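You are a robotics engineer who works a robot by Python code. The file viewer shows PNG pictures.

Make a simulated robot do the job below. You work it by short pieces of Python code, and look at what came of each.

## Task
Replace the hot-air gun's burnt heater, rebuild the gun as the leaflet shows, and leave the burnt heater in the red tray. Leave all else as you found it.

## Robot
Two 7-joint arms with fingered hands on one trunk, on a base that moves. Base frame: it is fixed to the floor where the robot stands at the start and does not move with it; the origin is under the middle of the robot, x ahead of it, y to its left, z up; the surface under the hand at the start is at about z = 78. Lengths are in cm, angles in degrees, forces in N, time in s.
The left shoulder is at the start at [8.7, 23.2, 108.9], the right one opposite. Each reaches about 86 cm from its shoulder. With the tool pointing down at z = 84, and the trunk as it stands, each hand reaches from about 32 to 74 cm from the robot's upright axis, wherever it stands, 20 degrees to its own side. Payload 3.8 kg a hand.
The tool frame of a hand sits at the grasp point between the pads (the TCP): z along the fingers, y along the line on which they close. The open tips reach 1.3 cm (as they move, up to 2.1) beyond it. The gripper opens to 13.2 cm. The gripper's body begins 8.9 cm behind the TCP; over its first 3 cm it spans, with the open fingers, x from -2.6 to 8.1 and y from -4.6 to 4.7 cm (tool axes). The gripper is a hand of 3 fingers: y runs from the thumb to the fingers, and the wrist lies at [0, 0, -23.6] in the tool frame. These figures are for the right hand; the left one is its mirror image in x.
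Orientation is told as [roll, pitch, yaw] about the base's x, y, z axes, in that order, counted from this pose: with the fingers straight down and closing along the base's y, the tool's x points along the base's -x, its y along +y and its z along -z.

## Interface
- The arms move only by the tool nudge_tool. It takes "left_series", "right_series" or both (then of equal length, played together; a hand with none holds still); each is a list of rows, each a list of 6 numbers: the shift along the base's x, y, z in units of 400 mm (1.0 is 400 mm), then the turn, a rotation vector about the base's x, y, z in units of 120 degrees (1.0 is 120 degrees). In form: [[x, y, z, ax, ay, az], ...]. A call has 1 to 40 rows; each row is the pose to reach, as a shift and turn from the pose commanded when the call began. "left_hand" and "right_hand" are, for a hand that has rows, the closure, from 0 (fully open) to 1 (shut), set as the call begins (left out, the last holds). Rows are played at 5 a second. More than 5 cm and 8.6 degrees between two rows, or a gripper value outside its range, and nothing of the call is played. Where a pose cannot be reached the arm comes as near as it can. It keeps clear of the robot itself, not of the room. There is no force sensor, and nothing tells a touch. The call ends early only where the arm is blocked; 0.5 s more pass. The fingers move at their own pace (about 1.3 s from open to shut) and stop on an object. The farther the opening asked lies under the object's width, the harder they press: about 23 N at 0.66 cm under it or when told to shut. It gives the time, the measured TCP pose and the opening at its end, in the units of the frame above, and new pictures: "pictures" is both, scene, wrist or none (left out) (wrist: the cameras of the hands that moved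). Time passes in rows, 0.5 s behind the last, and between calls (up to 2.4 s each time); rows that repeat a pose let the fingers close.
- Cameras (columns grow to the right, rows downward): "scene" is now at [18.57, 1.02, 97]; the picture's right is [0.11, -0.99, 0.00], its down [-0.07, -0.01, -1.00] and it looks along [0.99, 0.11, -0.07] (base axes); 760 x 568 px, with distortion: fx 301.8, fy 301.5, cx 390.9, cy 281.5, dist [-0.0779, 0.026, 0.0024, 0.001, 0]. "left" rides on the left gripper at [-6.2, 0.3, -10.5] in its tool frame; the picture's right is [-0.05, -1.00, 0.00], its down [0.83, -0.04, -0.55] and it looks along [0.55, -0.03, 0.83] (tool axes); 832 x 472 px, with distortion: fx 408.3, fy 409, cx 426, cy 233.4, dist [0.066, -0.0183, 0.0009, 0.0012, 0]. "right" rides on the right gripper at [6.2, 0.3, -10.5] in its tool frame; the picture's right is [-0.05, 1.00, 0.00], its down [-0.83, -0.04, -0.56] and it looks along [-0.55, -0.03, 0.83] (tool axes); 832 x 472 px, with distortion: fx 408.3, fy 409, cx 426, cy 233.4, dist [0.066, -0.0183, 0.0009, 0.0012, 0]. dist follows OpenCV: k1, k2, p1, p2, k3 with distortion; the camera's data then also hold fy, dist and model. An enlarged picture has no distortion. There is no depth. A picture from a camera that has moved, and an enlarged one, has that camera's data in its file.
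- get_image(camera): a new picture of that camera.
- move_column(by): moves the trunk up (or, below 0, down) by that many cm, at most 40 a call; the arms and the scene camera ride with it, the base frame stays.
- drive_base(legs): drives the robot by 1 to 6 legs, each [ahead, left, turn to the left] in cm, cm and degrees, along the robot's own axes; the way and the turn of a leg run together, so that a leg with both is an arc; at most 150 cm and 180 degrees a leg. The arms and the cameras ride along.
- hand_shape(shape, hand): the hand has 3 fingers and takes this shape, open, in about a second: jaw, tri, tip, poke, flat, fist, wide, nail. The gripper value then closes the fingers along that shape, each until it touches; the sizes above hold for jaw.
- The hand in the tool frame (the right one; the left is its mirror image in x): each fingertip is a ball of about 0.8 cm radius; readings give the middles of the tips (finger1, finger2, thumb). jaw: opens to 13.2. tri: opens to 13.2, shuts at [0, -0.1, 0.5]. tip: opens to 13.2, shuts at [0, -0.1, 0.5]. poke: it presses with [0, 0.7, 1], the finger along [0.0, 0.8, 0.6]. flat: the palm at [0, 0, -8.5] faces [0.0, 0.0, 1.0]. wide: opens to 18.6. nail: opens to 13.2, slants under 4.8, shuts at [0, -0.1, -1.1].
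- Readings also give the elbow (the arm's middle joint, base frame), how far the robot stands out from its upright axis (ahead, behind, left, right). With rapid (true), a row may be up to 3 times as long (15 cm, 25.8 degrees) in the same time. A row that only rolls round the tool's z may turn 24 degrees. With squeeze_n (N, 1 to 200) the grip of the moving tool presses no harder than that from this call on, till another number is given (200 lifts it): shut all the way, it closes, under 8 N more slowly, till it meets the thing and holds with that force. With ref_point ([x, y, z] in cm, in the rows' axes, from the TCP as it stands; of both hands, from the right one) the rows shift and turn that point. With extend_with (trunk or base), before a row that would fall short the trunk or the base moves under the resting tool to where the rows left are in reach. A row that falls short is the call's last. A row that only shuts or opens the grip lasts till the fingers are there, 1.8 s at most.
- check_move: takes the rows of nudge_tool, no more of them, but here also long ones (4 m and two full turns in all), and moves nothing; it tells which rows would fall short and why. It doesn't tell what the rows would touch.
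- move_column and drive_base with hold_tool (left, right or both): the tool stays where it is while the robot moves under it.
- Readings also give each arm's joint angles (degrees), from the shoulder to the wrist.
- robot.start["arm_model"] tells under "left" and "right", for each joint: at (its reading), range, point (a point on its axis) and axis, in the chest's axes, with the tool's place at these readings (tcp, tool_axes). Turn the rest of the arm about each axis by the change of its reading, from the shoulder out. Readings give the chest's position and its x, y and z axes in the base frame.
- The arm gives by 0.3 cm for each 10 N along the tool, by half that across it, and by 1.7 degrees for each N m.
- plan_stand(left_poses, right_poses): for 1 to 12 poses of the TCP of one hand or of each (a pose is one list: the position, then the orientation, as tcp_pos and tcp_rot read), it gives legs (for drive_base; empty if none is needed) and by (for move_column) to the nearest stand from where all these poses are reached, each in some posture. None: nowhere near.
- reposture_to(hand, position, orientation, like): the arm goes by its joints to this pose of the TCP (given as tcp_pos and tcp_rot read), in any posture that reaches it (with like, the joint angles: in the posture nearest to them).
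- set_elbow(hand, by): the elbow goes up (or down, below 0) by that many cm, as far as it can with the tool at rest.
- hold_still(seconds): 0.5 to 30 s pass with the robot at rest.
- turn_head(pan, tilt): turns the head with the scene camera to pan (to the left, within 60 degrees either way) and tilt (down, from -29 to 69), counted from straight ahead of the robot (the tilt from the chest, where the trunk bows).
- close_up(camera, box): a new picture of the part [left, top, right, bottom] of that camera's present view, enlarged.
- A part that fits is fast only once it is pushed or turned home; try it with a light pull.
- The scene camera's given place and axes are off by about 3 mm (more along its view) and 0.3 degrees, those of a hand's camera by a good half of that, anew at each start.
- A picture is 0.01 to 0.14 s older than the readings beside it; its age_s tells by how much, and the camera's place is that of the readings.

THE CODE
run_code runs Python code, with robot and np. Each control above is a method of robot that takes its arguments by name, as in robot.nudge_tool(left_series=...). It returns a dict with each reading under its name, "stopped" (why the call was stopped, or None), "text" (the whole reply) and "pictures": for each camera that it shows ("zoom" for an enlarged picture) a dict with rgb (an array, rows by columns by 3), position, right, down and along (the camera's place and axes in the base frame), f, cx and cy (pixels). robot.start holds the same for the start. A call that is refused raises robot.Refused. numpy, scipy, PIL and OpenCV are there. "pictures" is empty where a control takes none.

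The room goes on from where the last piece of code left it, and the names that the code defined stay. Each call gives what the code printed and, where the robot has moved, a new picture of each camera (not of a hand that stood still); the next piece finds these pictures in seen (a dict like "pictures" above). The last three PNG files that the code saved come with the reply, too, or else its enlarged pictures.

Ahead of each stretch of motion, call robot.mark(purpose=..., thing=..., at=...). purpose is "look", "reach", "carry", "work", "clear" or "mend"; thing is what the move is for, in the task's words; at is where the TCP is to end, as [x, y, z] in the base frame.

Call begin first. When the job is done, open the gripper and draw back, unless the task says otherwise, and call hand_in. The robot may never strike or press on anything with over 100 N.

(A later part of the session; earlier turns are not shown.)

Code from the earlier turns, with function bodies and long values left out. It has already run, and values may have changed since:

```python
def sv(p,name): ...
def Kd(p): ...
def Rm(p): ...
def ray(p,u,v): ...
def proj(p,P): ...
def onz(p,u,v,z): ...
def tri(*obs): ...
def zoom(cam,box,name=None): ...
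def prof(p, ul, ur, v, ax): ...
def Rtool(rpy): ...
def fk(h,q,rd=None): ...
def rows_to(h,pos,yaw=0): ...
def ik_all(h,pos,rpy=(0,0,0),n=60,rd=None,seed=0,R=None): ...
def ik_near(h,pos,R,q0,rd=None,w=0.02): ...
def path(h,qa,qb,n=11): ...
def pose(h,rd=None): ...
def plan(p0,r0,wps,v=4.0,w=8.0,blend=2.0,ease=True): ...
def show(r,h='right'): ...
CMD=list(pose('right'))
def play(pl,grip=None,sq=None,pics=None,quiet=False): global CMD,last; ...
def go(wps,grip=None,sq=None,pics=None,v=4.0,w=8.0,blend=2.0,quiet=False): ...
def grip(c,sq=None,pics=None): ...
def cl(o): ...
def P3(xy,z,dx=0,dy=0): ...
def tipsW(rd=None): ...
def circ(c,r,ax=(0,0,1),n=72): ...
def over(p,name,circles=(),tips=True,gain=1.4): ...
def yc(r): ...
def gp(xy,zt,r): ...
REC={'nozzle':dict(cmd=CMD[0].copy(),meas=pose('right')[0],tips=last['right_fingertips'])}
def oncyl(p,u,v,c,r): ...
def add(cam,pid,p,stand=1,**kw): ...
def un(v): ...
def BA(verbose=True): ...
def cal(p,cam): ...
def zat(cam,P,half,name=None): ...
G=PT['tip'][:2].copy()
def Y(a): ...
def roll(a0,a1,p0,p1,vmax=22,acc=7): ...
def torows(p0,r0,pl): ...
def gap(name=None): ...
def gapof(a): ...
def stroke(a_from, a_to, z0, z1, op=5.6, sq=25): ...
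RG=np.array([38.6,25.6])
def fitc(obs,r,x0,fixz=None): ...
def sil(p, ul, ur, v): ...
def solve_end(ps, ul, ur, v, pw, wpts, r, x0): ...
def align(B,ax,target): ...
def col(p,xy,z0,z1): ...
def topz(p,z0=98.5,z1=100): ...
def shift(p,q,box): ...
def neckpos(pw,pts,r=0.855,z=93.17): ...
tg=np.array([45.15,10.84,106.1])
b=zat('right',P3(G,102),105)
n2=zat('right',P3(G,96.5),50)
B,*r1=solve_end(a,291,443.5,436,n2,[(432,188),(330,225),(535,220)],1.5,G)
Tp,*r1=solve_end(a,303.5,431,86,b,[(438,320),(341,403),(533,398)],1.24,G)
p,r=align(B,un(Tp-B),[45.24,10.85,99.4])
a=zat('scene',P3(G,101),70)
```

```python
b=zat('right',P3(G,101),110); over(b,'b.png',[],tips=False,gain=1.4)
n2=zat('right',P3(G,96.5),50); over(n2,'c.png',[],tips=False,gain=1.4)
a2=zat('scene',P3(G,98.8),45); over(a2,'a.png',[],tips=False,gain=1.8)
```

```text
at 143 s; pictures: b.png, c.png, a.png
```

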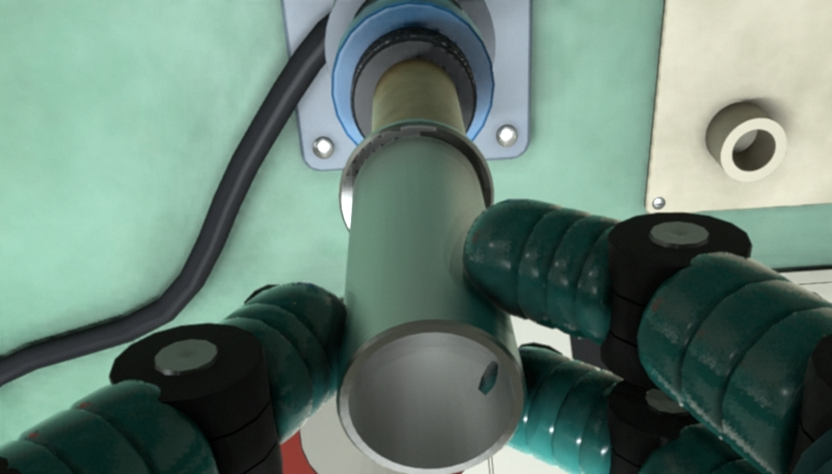

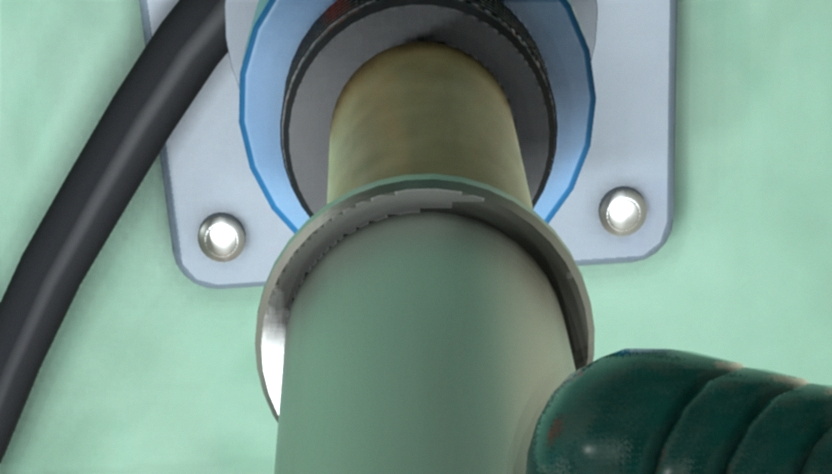

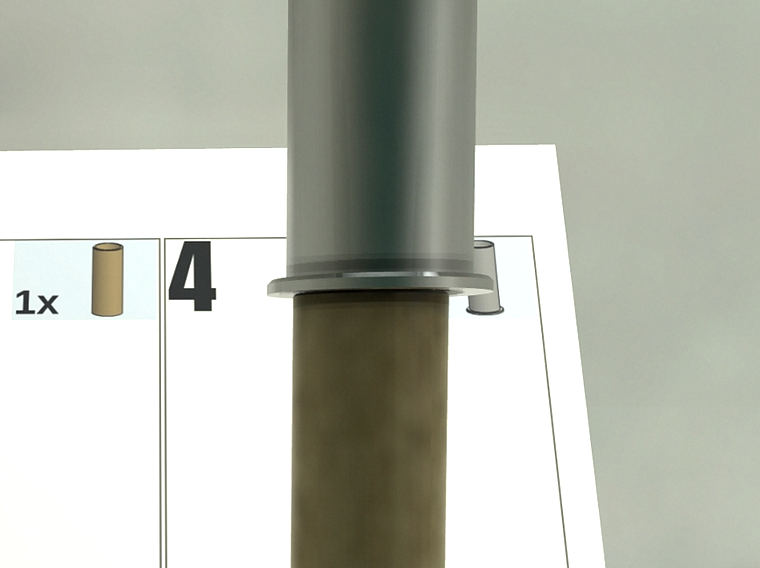

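```python
B,*r1=solve_end(a2,267,493,292,n2,[(426,173),(318,212),(532,210)],1.5,G); print('bottom',B,r1)
print('sleeve top',prof(a2,293,448.5,300,G),'flange',prof(a2,267,493,292,G))
Sb,e=neckpos(n2,[(424,40),(356,72),(490,72)],1.025); print('sleeve base',Sb,e,'neck',neckpos(n2,[(420,3),(287,135),(552,135)],1.51))
dx=float(np.clip(Sb[0]+0.02-B[0],-0.1,0.1)); print(dx)
robot.mark(purpose='mend',thing='steel tube',at=list(CMD[0]+[dx,0.12,0.55]))
p=CMD[0].copy()
go([(p+[0,0,0.5],None,0.3),(p+[dx,0.12,0.6],None,0.2)],blend=0.5)
n2=zat('right',P3(G,96.5),50); over(n2,'c.png',[],tips=False,gain=1.4)
a2=zat('scene',P3(G,98.8),45); over(a2,'a.png',[],tips=False,gain=1.8)
```

```text
bottom [45.28 10.77 98.81] ['wrist side off 0.05', array([-0.01,  0.01,  0.01])]
sleeve top dia 2.06 off 0.09 z 98.70 flange dia 2.98 off -0.02 z 98.80
sleeve base [45.15 10.92] [-0.01  0.01  0.01] neck (array([45.24, 10.89]), array([-0.  ,  0.02,  0.02]))
-0.1
t 143.9 pos [ 44.86  10.77 105.06] err [-0.1  -0.06 -0.  ] rot [0.8, -1.4, -0.2] rerr [ 0.09  0.14 -0.19] open 1.8 
  tips [[1.18, 1.46, 0.43], [-1.17, 1.65, 0.48], [-0.05, -1.67, 0.42]] q [143.4, 50.7, -82.6, 96.7, 119.1, -92.6, -12.4]
at 144 s; pictures: scene, c.png, a.png
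```

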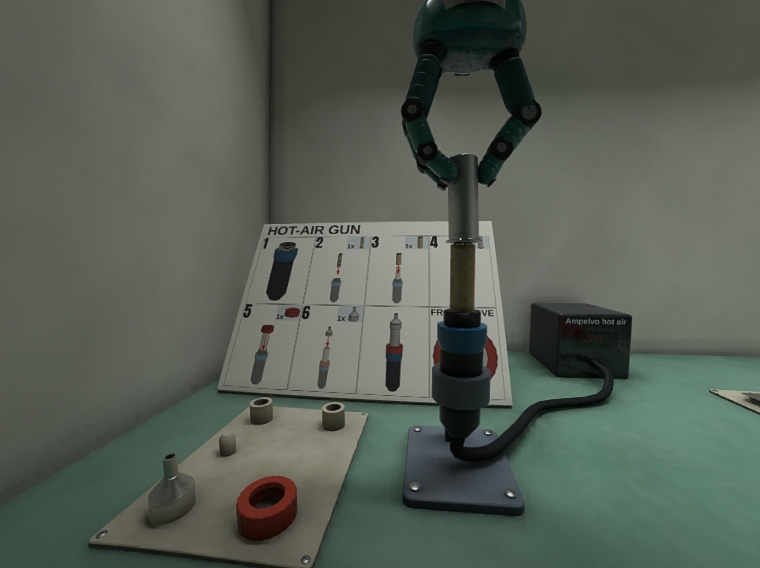

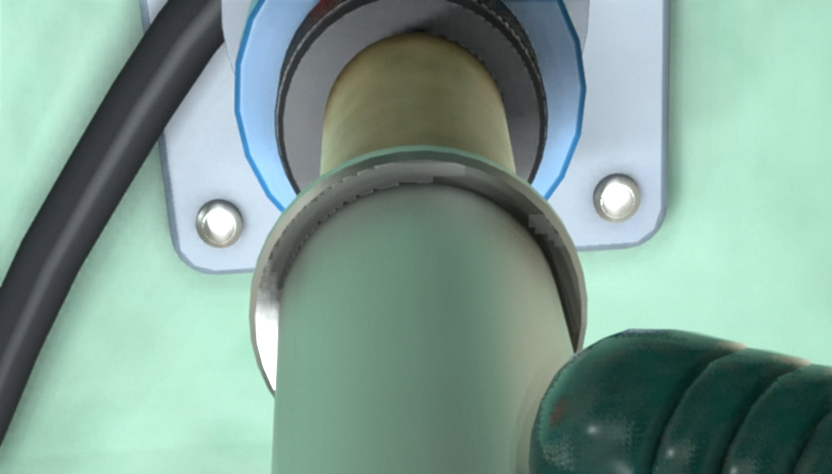

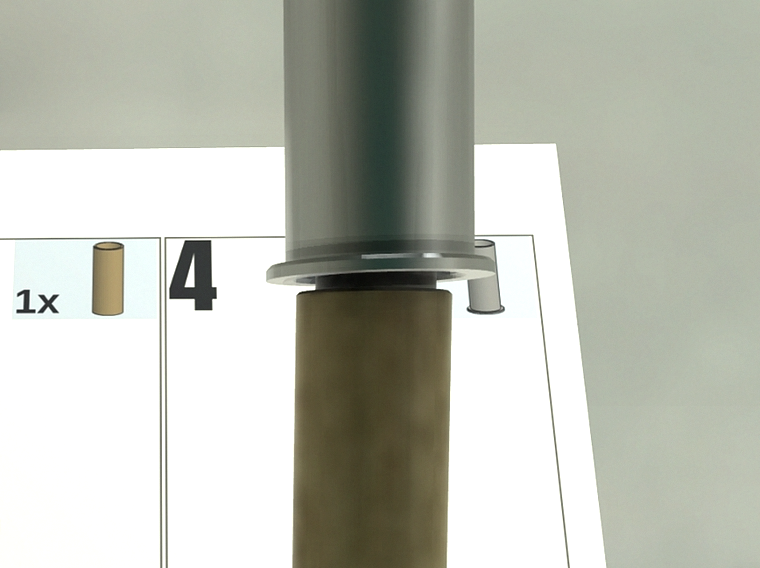

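```python
B,*r1=solve_end(a2,266,497,277,n2,[(419,145),(311,184),(526,183)],1.5,G); print('bottom',B,r1)
print('sleeve top',prof(a2,296,452,295,G),'flange',prof(a2,266,497,277,G))
Sb,e=neckpos(n2,[(417,31),(349,63),(483,63)],1.025); print('sleeve base',Sb,e)
a=zat('scene',P3(G,102.3),66); over(a,'a.png',[],tips=False,gain=1.6)
b=zat('right',P3(G,103),100); over(b,'b.png',[],tips=False,gain=1.4)
```

```text
bottom [44.96 10.82 98.99] ['wrist side off -0.03', array([-0.01,  0.  ,  0.  ])]
sleeve top dia 2.06 off 0.06 z 98.76 flange dia 3.05 off -0.02 z 99.00
sleeve base [45.01 10.85] [-0.01  0.01  0.01]
at 144 s; pictures: a.png, b.png
```

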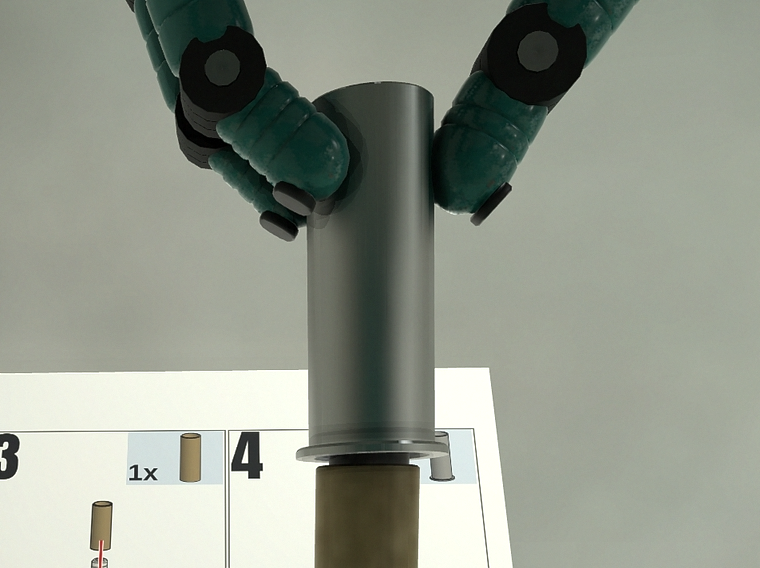

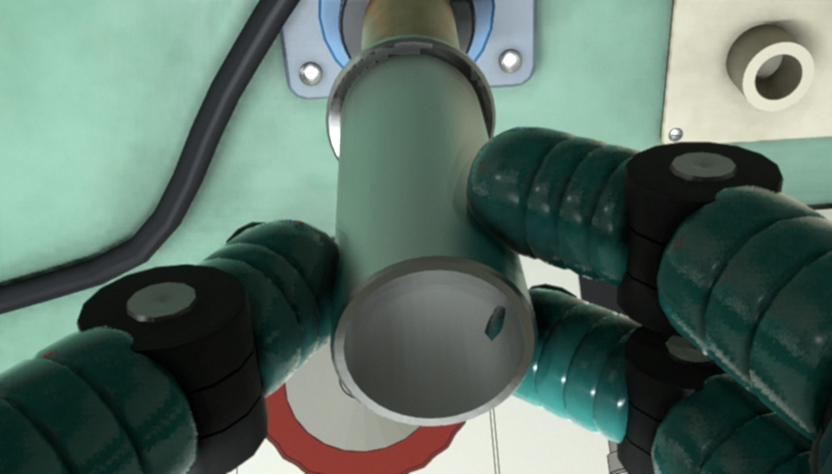

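```python
Tp,*r1=solve_end(a,307,434,104,b,[(437,257),(332,345),(535,340),(437,425)],1.24,G); print('top',Tp,r1,np.degrees(un(Tp-B)[:2]))
go([(CMD[0]+[0.06,0.09,-0.05],None,0.2)],blend=0.5)
n2=zat('right',P3(G,96.5),50); over(n2,'c.png',[],tips=False,gain=1.4)
a2=zat('scene',P3(G,98.8),45); over(a2,'a.png',[],tips=False,gain=1.8)
```

```text
top [ 45.03  10.96 105.99] ['wrist side off -0.03', array([0.01, 0.03, 0.02, 0.02])] [0.61 1.18]
t 144.8 pos [ 44.9   10.84 105.08] err [-0.12 -0.08  0.07] rot [0.8, -1.4, -0.2] rerr [ 0.09  0.14 -0.19] open 1.8 
  tips [[1.18, 1.46, 0.43], [-1.17, 1.65, 0.48], [-0.05, -1.67, 0.42]] q [143.4, 50.4, -82.5, 96.4, 119.0, -92.6, -12.4]
at 145 s; pictures: scene, c.png, a.png
```

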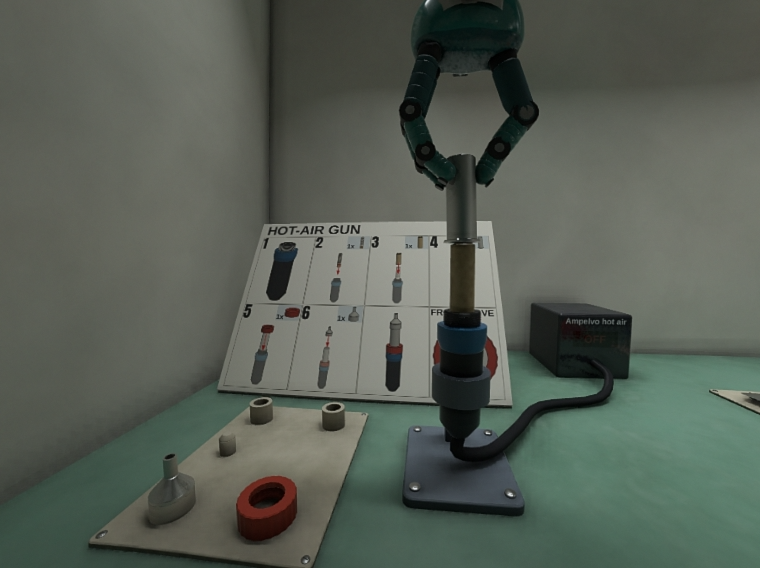

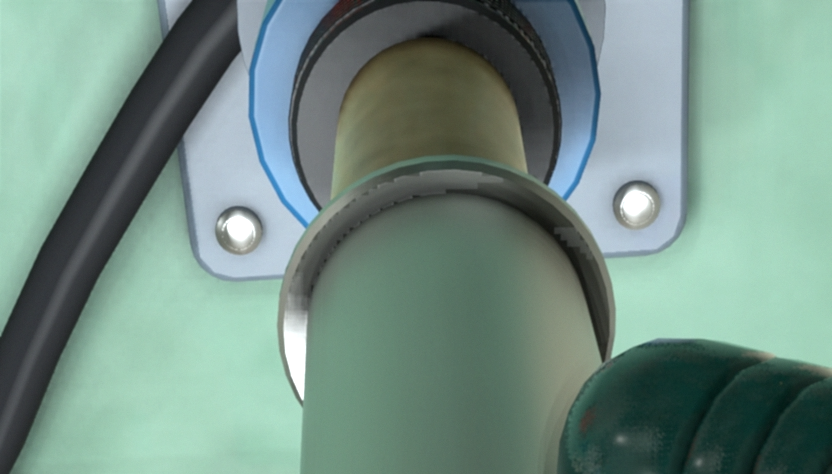

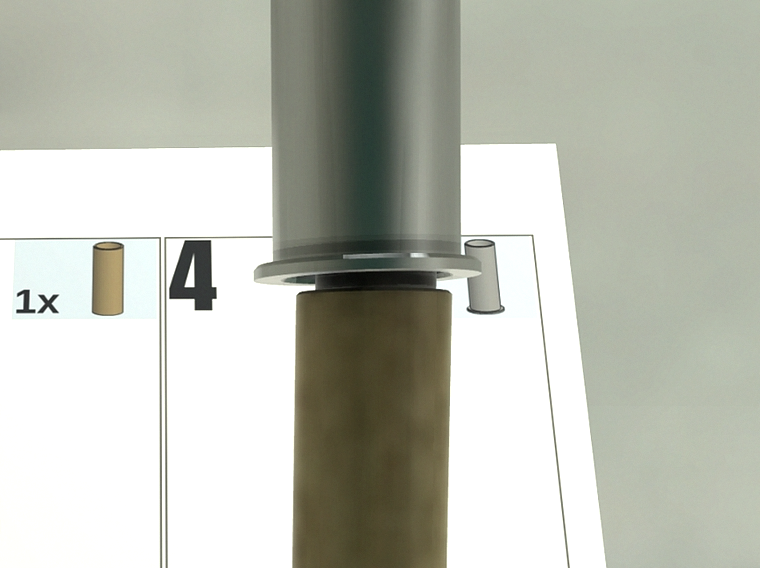

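```python
B,*r1=solve_end(a2,254,482,277,n2,[(447,156),(339,195),(554,194)],1.5,G); print('bottom',B,r1)
Sb,e=neckpos(n2,[(432,36),(364,68),(498,68)],1.025); print('sleeve base',Sb,e)
robot.mark(purpose='work',thing='steel tube',at=list(CMD[0]-[0,0,5.8]))
p=CMD[0]+[float(np.clip(0.6*(Sb[0]+0.01-B[0]),-.05,.05)),-0.045,0]
go([(p-[0,0,0.05],None,0.1),(p-[0,0,0.55],None,0.25)],blend=0.5)
a2=zat('scene',P3(G,98.8),45); over(a2,'a.png',[(P3(G,98.8),1.025)],tips=False,gain=1.8)
```

```text
bottom [45.08 10.97 99.  ] ['wrist side off 0.08', array([-0.01,  0.  ,  0.  ])]
sleeve base [45.09 10.98] [-0.01  0.01  0.01]
t 145.8 pos [ 44.96  10.74 104.54] err [-0.07 -0.14  0.08] rot [0.8, -1.4, -0.2] rerr [ 0.09  0.14 -0.19] open 1.8 
  tips [[1.18, 1.46, 0.43], [-1.17, 1.65, 0.48], [-0.05, -1.67, 0.42]] q [142.9, 50.6, -82.6, 97.1, 118.6, -92.1, -12.2]
at 146 s; pictures: scene, right, a.png
```

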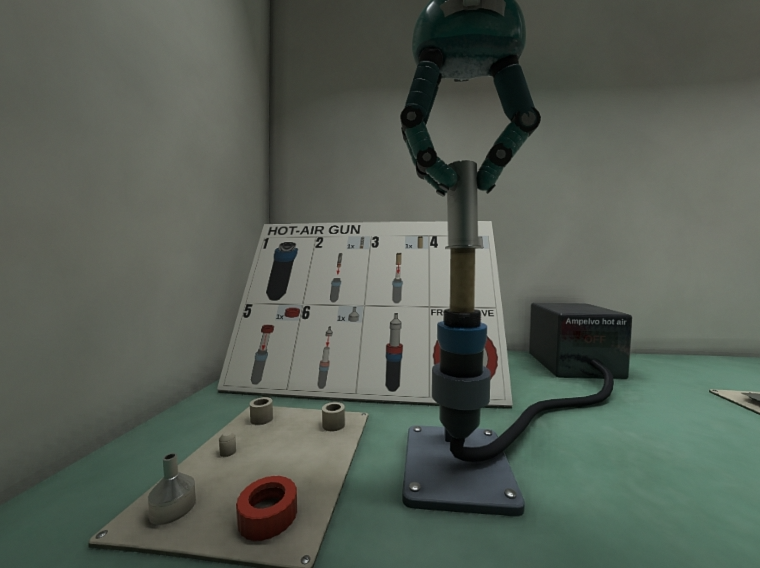

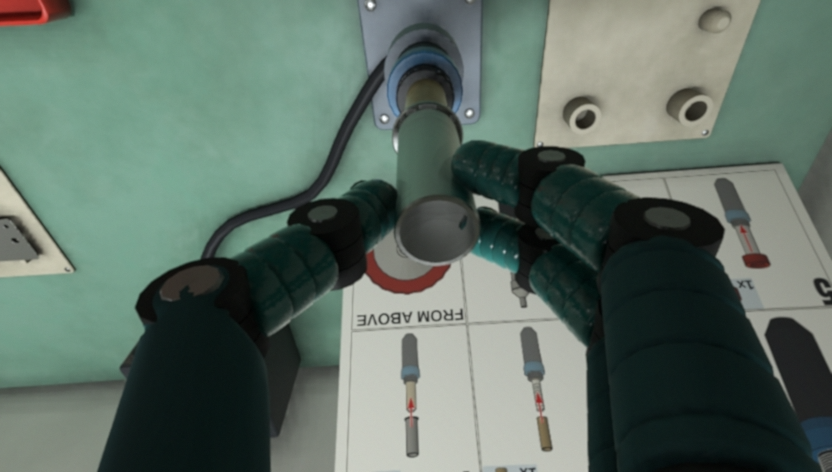

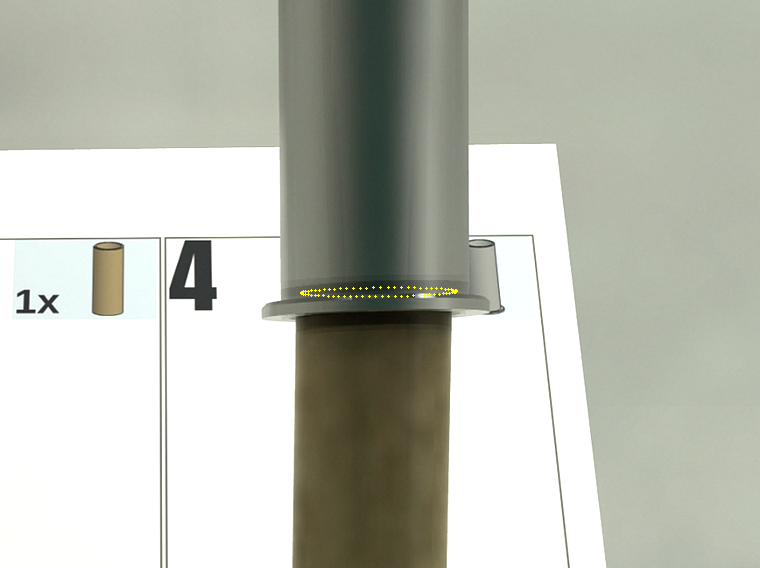

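```python
Bn=CMD[0]+(B-np.array([44.9,10.84,105.08]))*[0,0,1]+[0.1,0.1,0]
p,r=align(Bn,un([0.0106,0.0206,1]),Bn+[0.03,-0.01,-5.33]); print(p,r.as_rotvec(degrees=True))
go([(p,r,1.0)],w=1,blend=1.2)
a=zat('scene',P3(G,96.5),62); over(a,'a.png',[(P3(G,100.2),1.24),(P3(G,93.17),1.51)],tips=False,gain=1.6)
b=zat('right',P3(G,97),110); over(b,'b.png',[],tips=False,gain=1.6)
```

```text
[45.   10.74 99.13] [ 1.9  -2.15 -0.01]
t 147.5 pos [44.98 10.82 99.19] err [-0.02  0.08  0.06] rot [1.8, -2.3, -0.1] rerr [-0.1  -0.15 -0.06] open 1.81 
  tips [[1.18, 1.46, 0.43], [-1.17, 1.65, 0.48], [-0.05, -1.67, 0.42]] q [139.0, 51.8, -85.1, 103.7, 113.9, -85.0, -9.6]
at 148 s; pictures: scene, right, a.png, b.png
```

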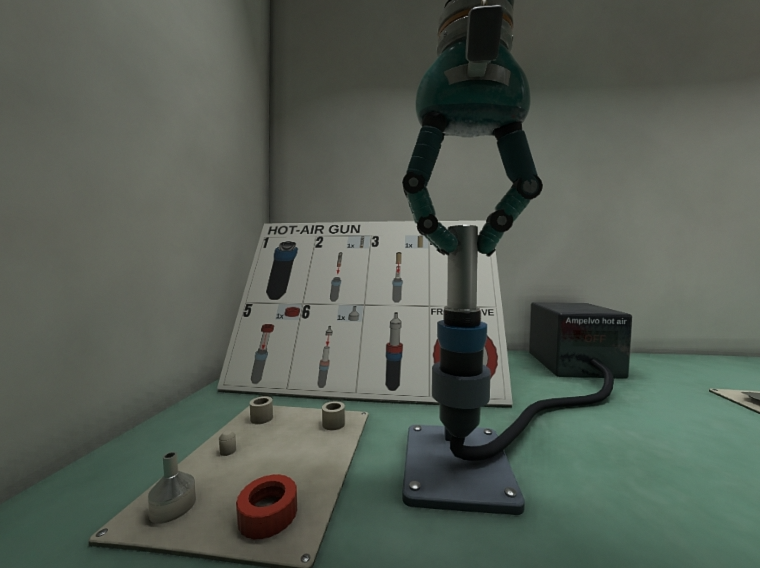

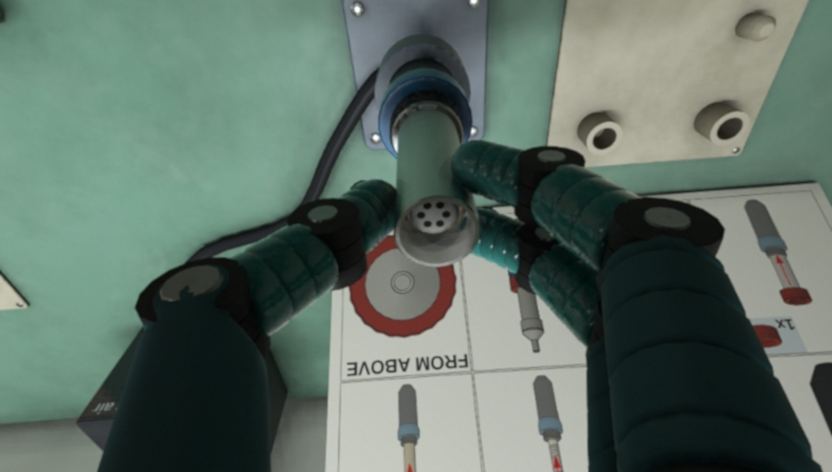

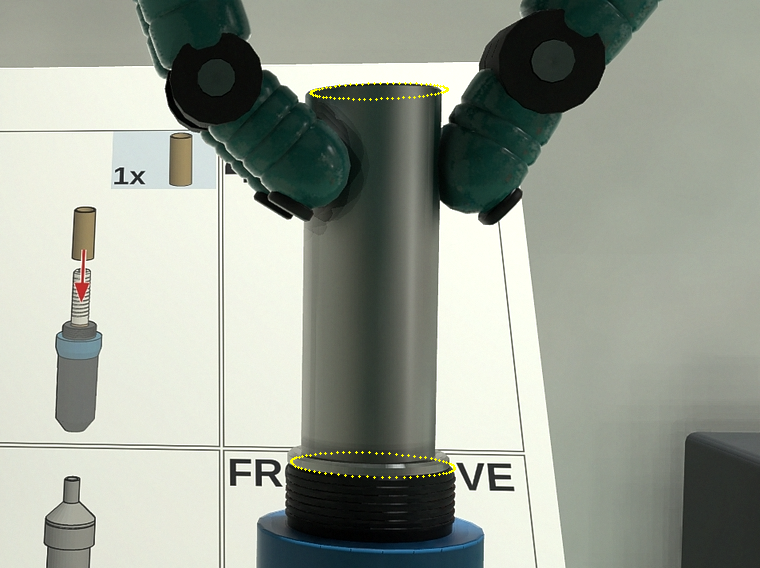

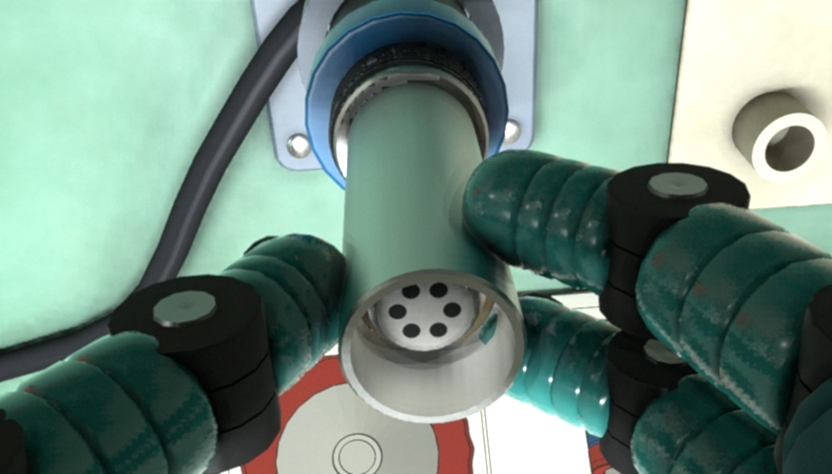

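```python
robot.mark(purpose='clear',thing='steel tube',at=list(P3(CMD[0],103.3)))
play([(CMD[0].copy(),CMD[1])]*3,grip=cl(4.2),quiet=True)
tg=P3(RG,79.93)
robot.mark(purpose='reach',thing='red ring nut',at=list(tg))
go([(P3(CMD[0],103.3),None,2),([43,19,102.5],Y(20)),(P3(RG,85.5),Y(76)),(tg,Y(80),1.8)],grip=cl(5.4))
b=zat('right',P3(RG,80),110); over(b,'b.png',[],tips=False,gain=1.6); over(REC['ring']['z'],'c.png',[],tips=False,gain=1.6)
a=zat('scene',P3(G,96.5),62); over(a,'a.png',[(P3(G,100.2),1.24),(P3(G,93.17),1.51)],tips=False,gain=1.6)
```

```text
t 152.8 pos [38.41 25.52 79.9 ] err [-0.19 -0.08 -0.03] rot [0.1, 0.0, 80.1] rerr [0.02 0.1  0.1 ] open 5.36 
  tips [[1.2, 3.41, 0.54], [-1.29, 3.51, 0.51], [0.08, -3.58, 0.42]] q [123.3, 19.4, -89.3, 93.5, 95.1, -75.2, -70.8]
at 153 s; pictures: scene, right, b.png, c.png, a.png
```

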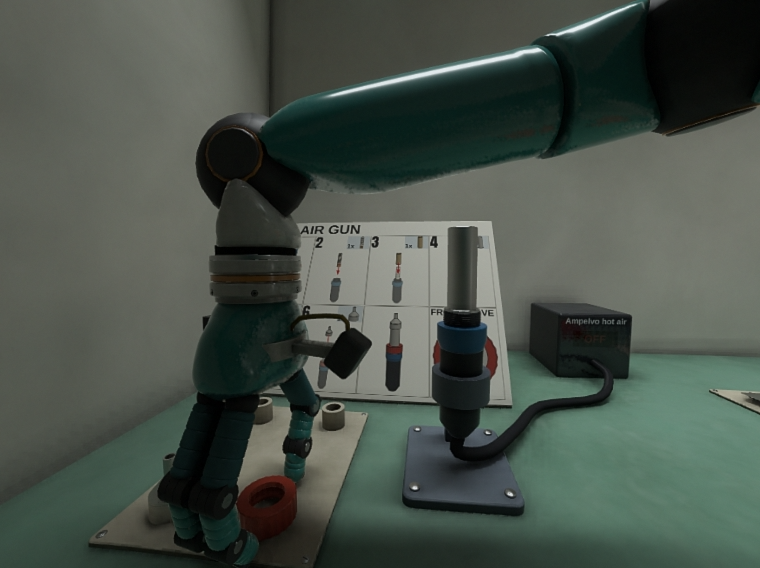

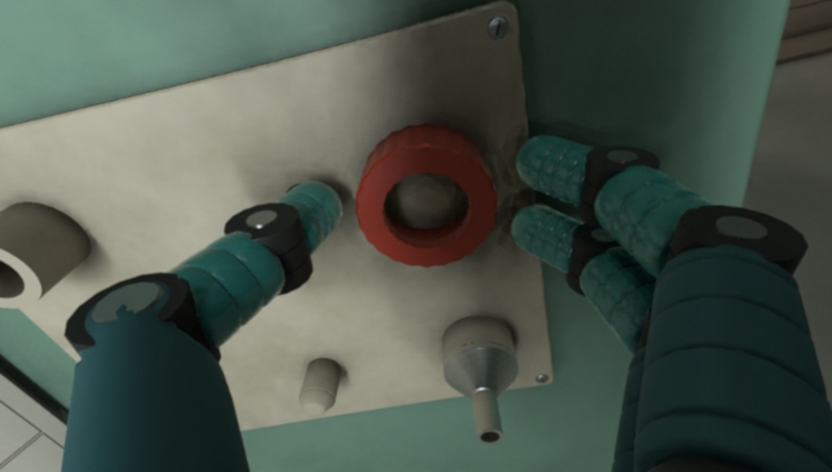

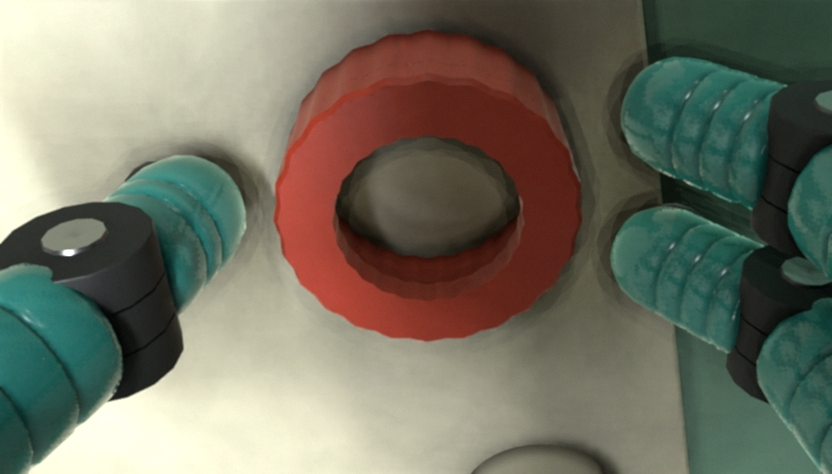

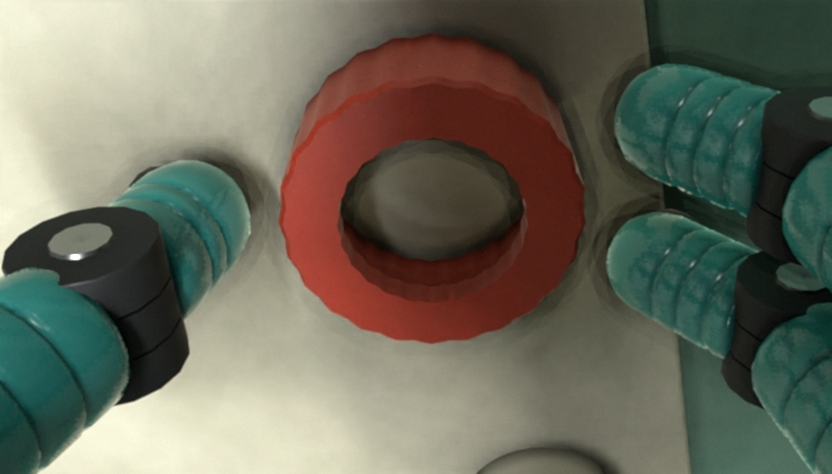

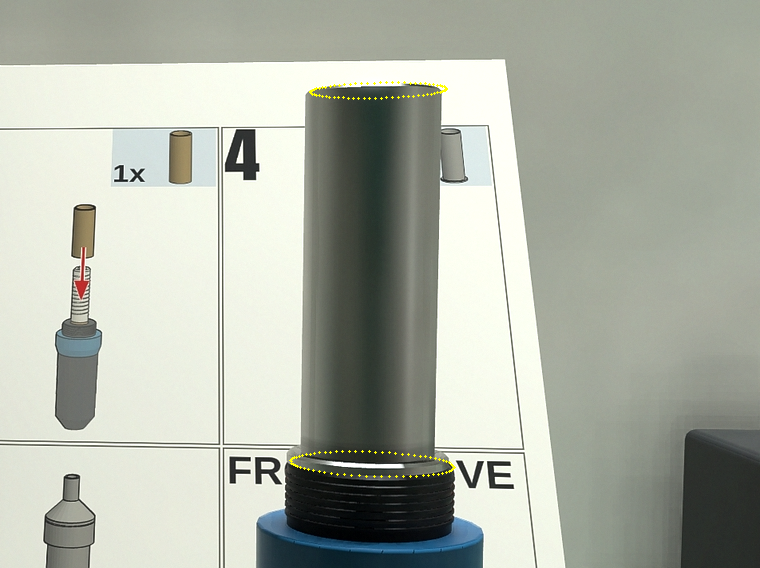

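```python
grip(1.0,sq=20)
tg=np.array([45.2,11.02,102.2])
robot.mark(purpose='carry',thing='red ring nut',at=list(tg))
go([(CMD[0]+[0,0,3],Y(82),2),([42,21,100],Y(125)),([44.7,14,103.6],Y(152)),(P3(tg,103.5),Y(158),2.5),(tg,None,1)])
a=zat('scene',P3(G,100.8),45); over(a,'a.png',[],tips=False,gain=1.9)
b=zat('right',P3(G,101.2),85); over(b,'b.png',[],tips=False,gain=1.3)
```

```text
t 154.4 pos [38.42 25.52 79.9 ] err [-0.18 -0.08 -0.03] rot [0.1, 0.0, 80.0] rerr [ 0.02  0.1  -0.  ] open 3.51 
  tips [[1.14, 2.46, 0.53], [-1.22, 2.53, 0.51], [0.07, -2.46, 0.27]] q [123.3, 19.4, -89.3, 93.6, 95.1, -75.2, -70.7]
t 157.7 pos [ 45.12  11.06 102.21] err [-0.08  0.04  0.01] rot [0.2, 0.2, 157.9] rerr [-0.26 -0.11 -0.1 ] open 3.49 
  tips [[1.14, 2.46, 0.53], [-1.22, 2.53, 0.51], [0.07, -2.46, 0.27]] q [129.5, 46.5, -67.0, 97.0, 109.2, -102.1, -165.1]
at 158 s; pictures: scene, right, a.png, b.png
```

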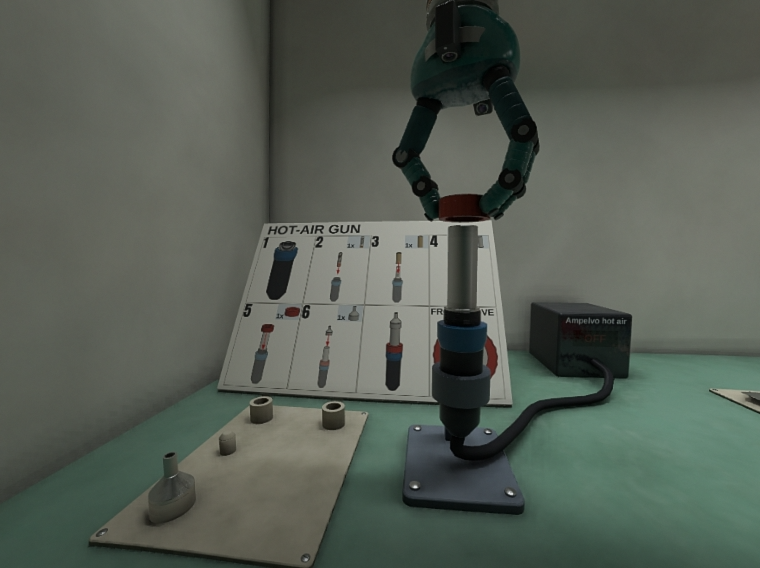

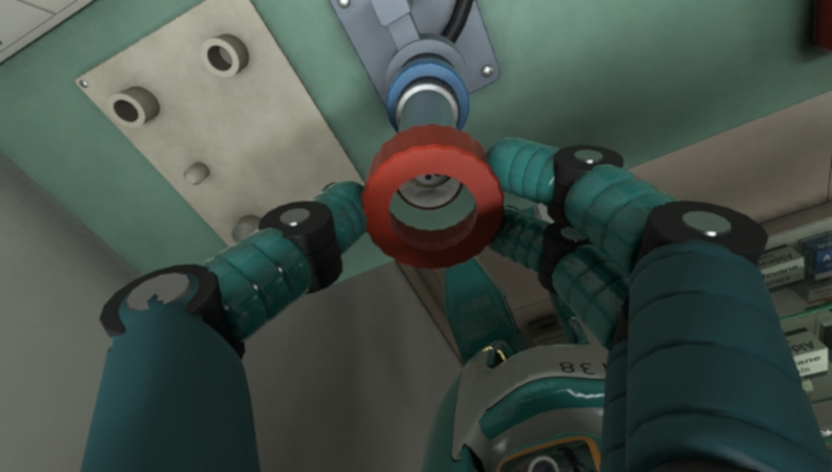

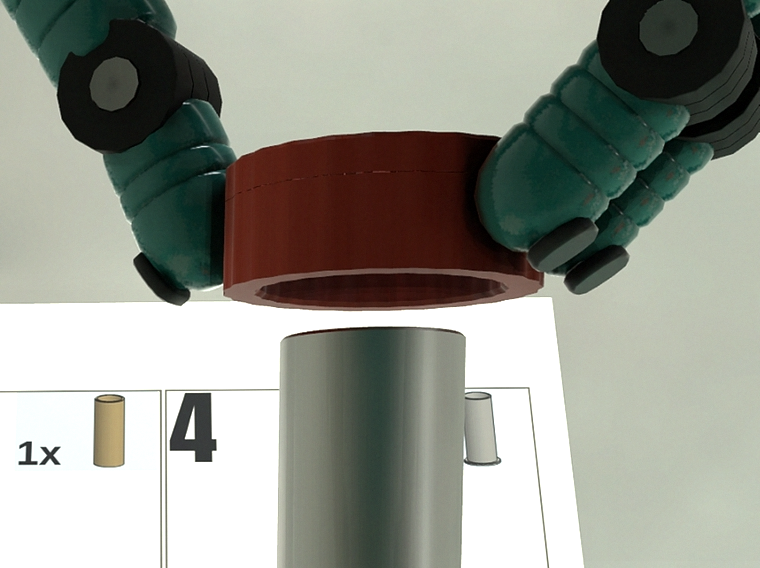

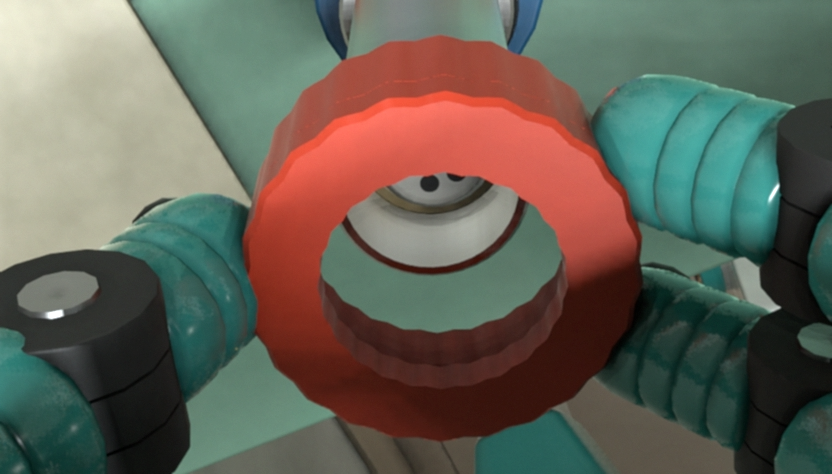

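```python
Tt,*r1=solve_end(a,280,466,337,b,[(437,274),(343,222),(527,203),(380,260),(495,254)],1.24,G); print('tube',Tt,r1)
Rb,*r1=solve_end(a,223,543,290,b,[(441,36),(340,61),(540,62)],2.115,G); print('ring bottom',Rb,r1)
for rr in (1.28,1.31,1.34): print(rr,neckpos(b,[(445,173),(320,268),(567,262),(445,387)],rr,Rb[2]+1.82))
print('outer top',neckpos(b,[(445,92),(245,250),(641,250),(441,440)],2.115,Rb[2]+1.77))
print('tube in wrist',neckpos(b,[(437,274),(343,222),(527,203),(380,260),(495,254)],1.24,Tt[2]))
over(b,'b.png',[(Tt,1.24),(Rb,2.115),(Rb+[0,0,1.82],1.31)],tips=False,gain=1.3)
```

```text
tube [ 45.3   10.87 100.21] ['wrist side off -0.30', array([-0.02,  0.03,  0.04,  0.  , -0.02])]
ring bottom [ 45.19  10.78 100.84] ['wrist side off -0.25', array([ 0.01, -0.01, -0.01])]
1.28 (array([45.23, 10.47]), array([ 0., -0., -0.,  0.]))
1.31 (array([45.21, 10.47]), array([0.02, 0.03, 0.03, 0.04]))
1.34 (array([45.2 , 10.48]), array([0.03, 0.05, 0.05, 0.07]))
outer top (array([45.21, 10.49]), array([0.02, 0.07, 0.07, 0.06]))
tube in wrist (array([45.26, 10.57]), array([-0.02,  0.03,  0.04,  0.  , -0.02]))
at 158 s; pictures: b.png
```

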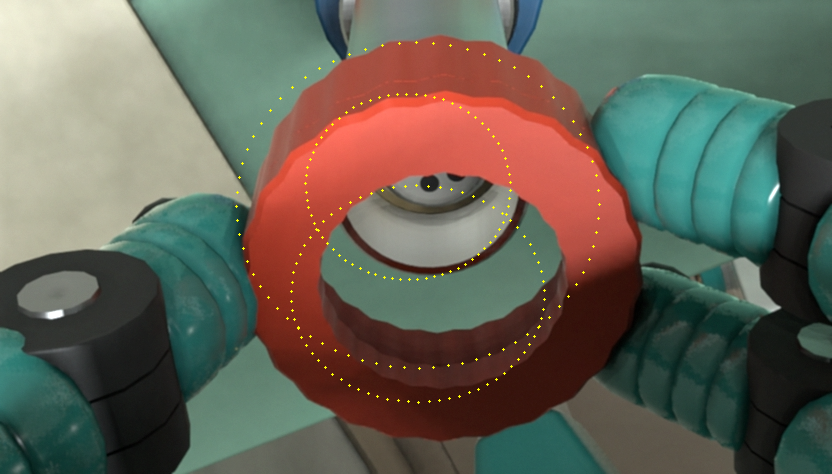

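```python
robot.mark(purpose='work',thing='red ring nut',at=list(P3(G,94.2)))
p=CMD[0]+[0.04,0.10,0]
go([(p-[0,0,0.3],None,0.3),(p-[0,0,1.8],None,0.6)],blend=1)
a=zat('scene',P3(G,99.5),45); over(a,'a.png',[],tips=False,gain=1.9)
b=zat('right',P3(G,100.3),60); over(b,'b.png',[],tips=False,gain=1.3)
```

```text
t 159.0 pos [ 45.15  11.09 100.54] err [-0.09 -0.03  0.14] rot [0.0, 0.0, 157.7] rerr [-0.  -0.  -0.3] open 3.49 
  tips [[1.14, 2.46, 0.53], [-1.22, 2.53, 0.51], [0.07, -2.46, 0.27]] q [127.6, 46.4, -67.4, 98.5, 107.6, -100.6, -164.6]
at 159 s; pictures: scene, right, a.png, b.png
```

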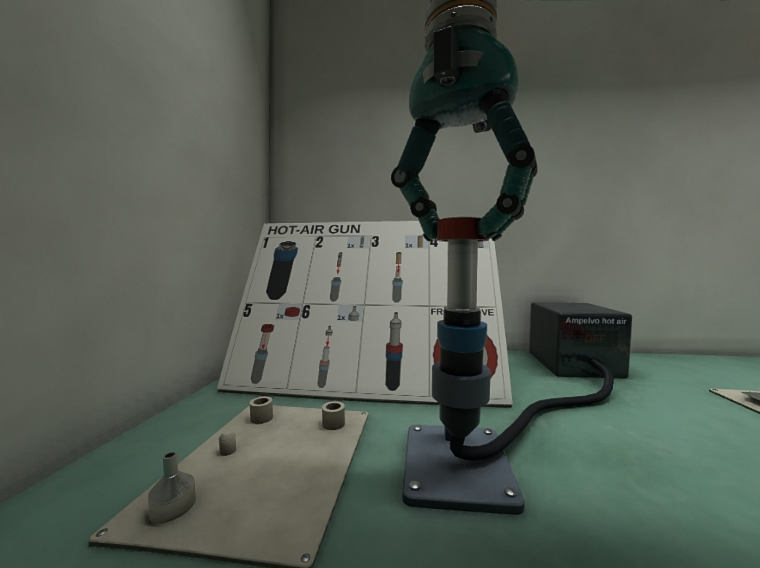

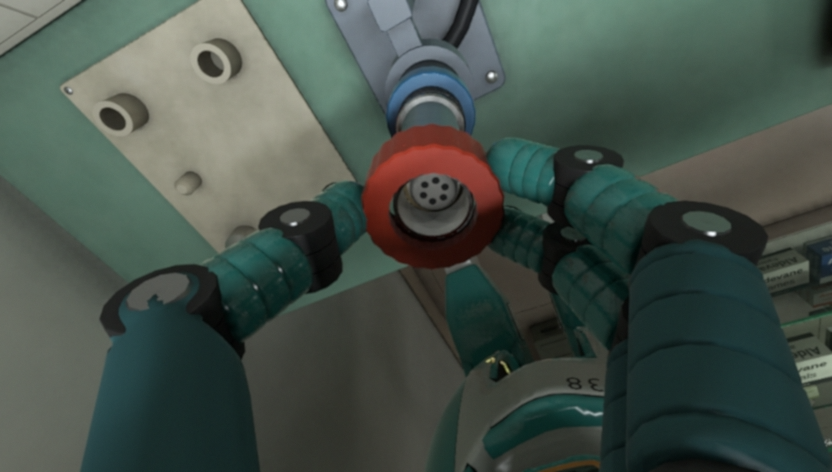

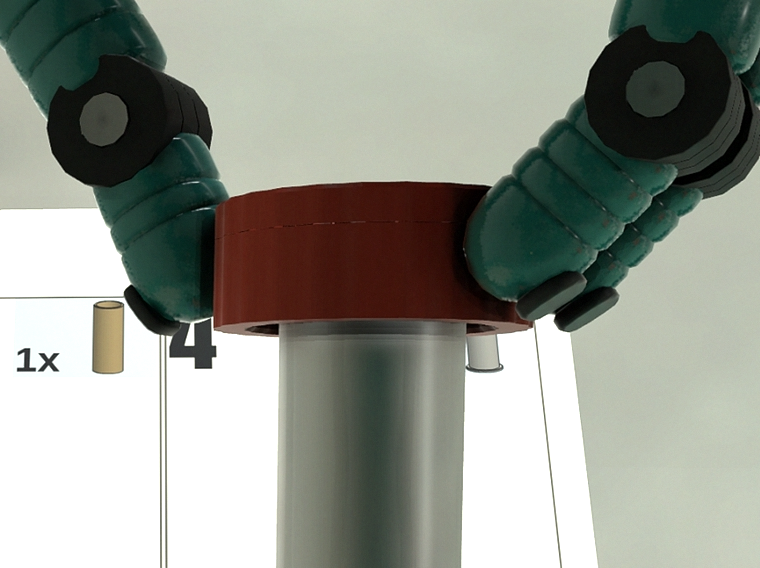

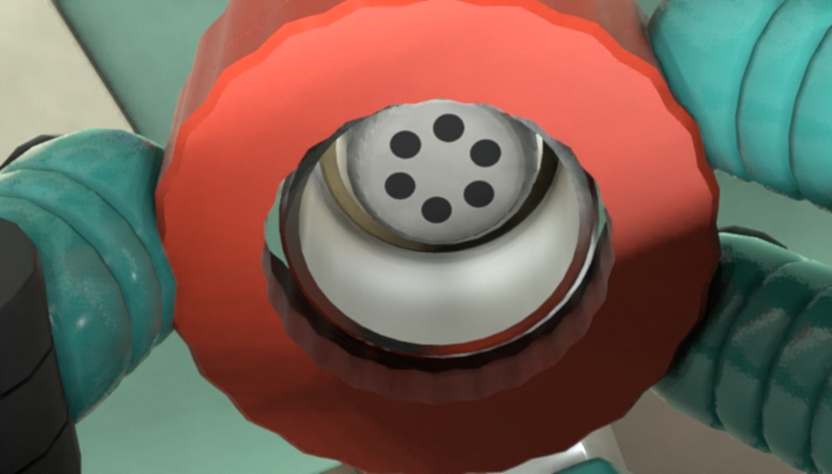

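```python
zb_=float(prof(a,214,533,326,G).split()[-1]); print(zb_)
h1=neckpos(b,[(440,99),(262,250),(614,240),(440,404)],1.28,zb_+1.82); t1=neckpos(b,[(440,356),(280,215),(599,212)],1.24,100.21); print(h1,t1)
d=np.clip(t1[0]-h1[0],-0.05,0.05)*[0.7,0]
go([(CMD[0]+[d[0],0,-0.6],None,0.2)],blend=0.5)
a=zat('scene',P3(G,99.5),45); over(a,'a.png',[],tips=False,gain=1.9)
b=zat('right',P3(G,100.3),60); over(b,'b.png',[],tips=False,gain=1.3)
```

```text
99.06
(array([45.22, 10.61]), array([-0.01, -0.01, -0.01, -0.02])) (array([45.15, 10.63]), array([0.  , 0.01, 0.01]))
t 160.2 pos [45.24 11.09 99.86] err [ 0.03 -0.03  0.06] rot [-0.3, 0.1, 157.9] rerr [ 0.24 -0.21 -0.1 ] open 3.49 
  tips [[1.14, 2.46, 0.53], [-1.22, 2.53, 0.51], [0.07, -2.46, 0.27]] q [126.8, 46.5, -67.5, 99.1, 107.1, -100.0, -164.4]
at 160 s; pictures: scene, right, a.png, b.png
```

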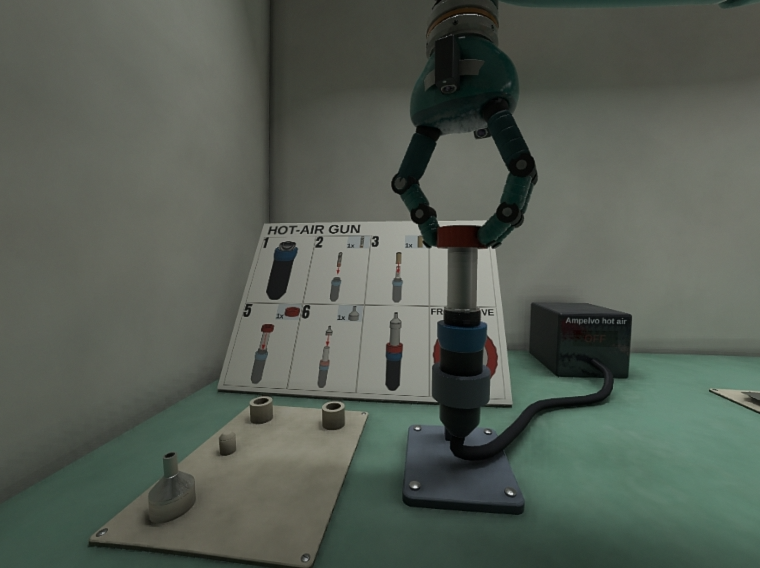

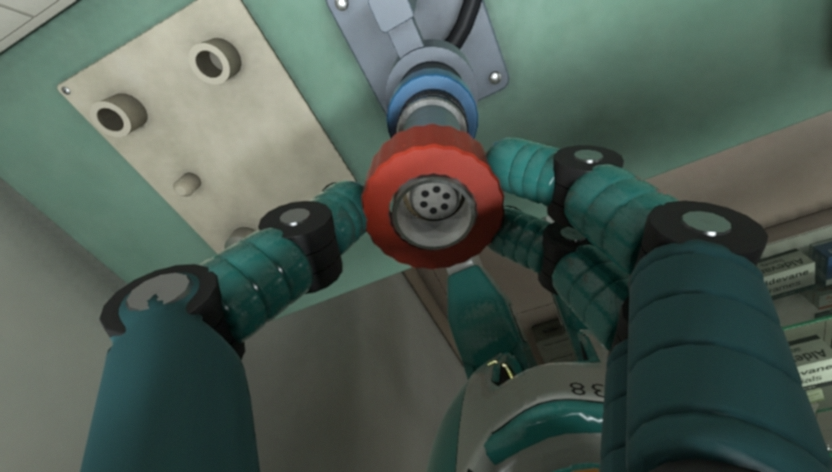

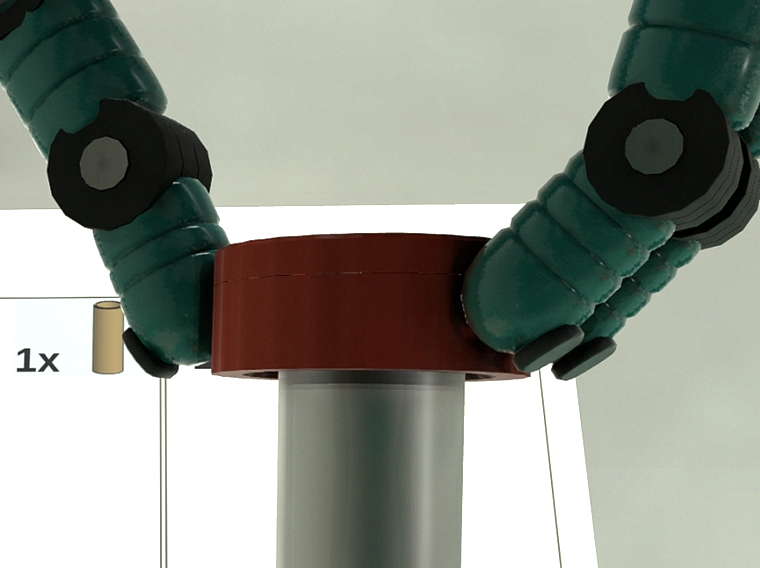

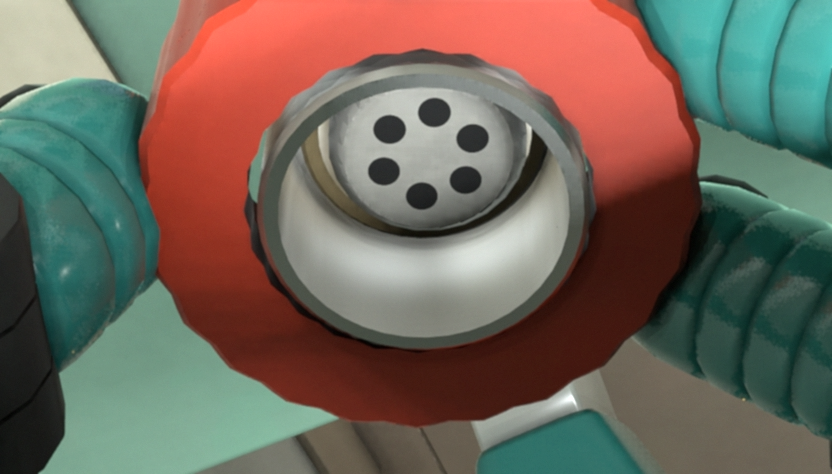

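```python
go([(CMD[0]+[0,-0.02,-4.95],None,1.1)],blend=1.2)
a=zat('scene',P3(G,93.2),45); over(a,'a.png',[],tips=False,gain=1.9)
b=zat('right',P3(G,94),80); over(b,'b.png',[],tips=False,gain=1.5)
```

```text
t 161.7 pos [45.21 11.02 94.83] err [ 0.   -0.08 -0.02] rot [-0.3, 0.1, 157.9] rerr [ 0.24 -0.21 -0.1 ] open 3.49 
  tips [[1.14, 2.46, 0.53], [-1.22, 2.53, 0.51], [0.07, -2.46, 0.27]] q [122.4, 46.5, -70.3, 102.7, 102.8, -95.3, -163.3]
at 162 s; pictures: scene, right, a.png, b.png
```

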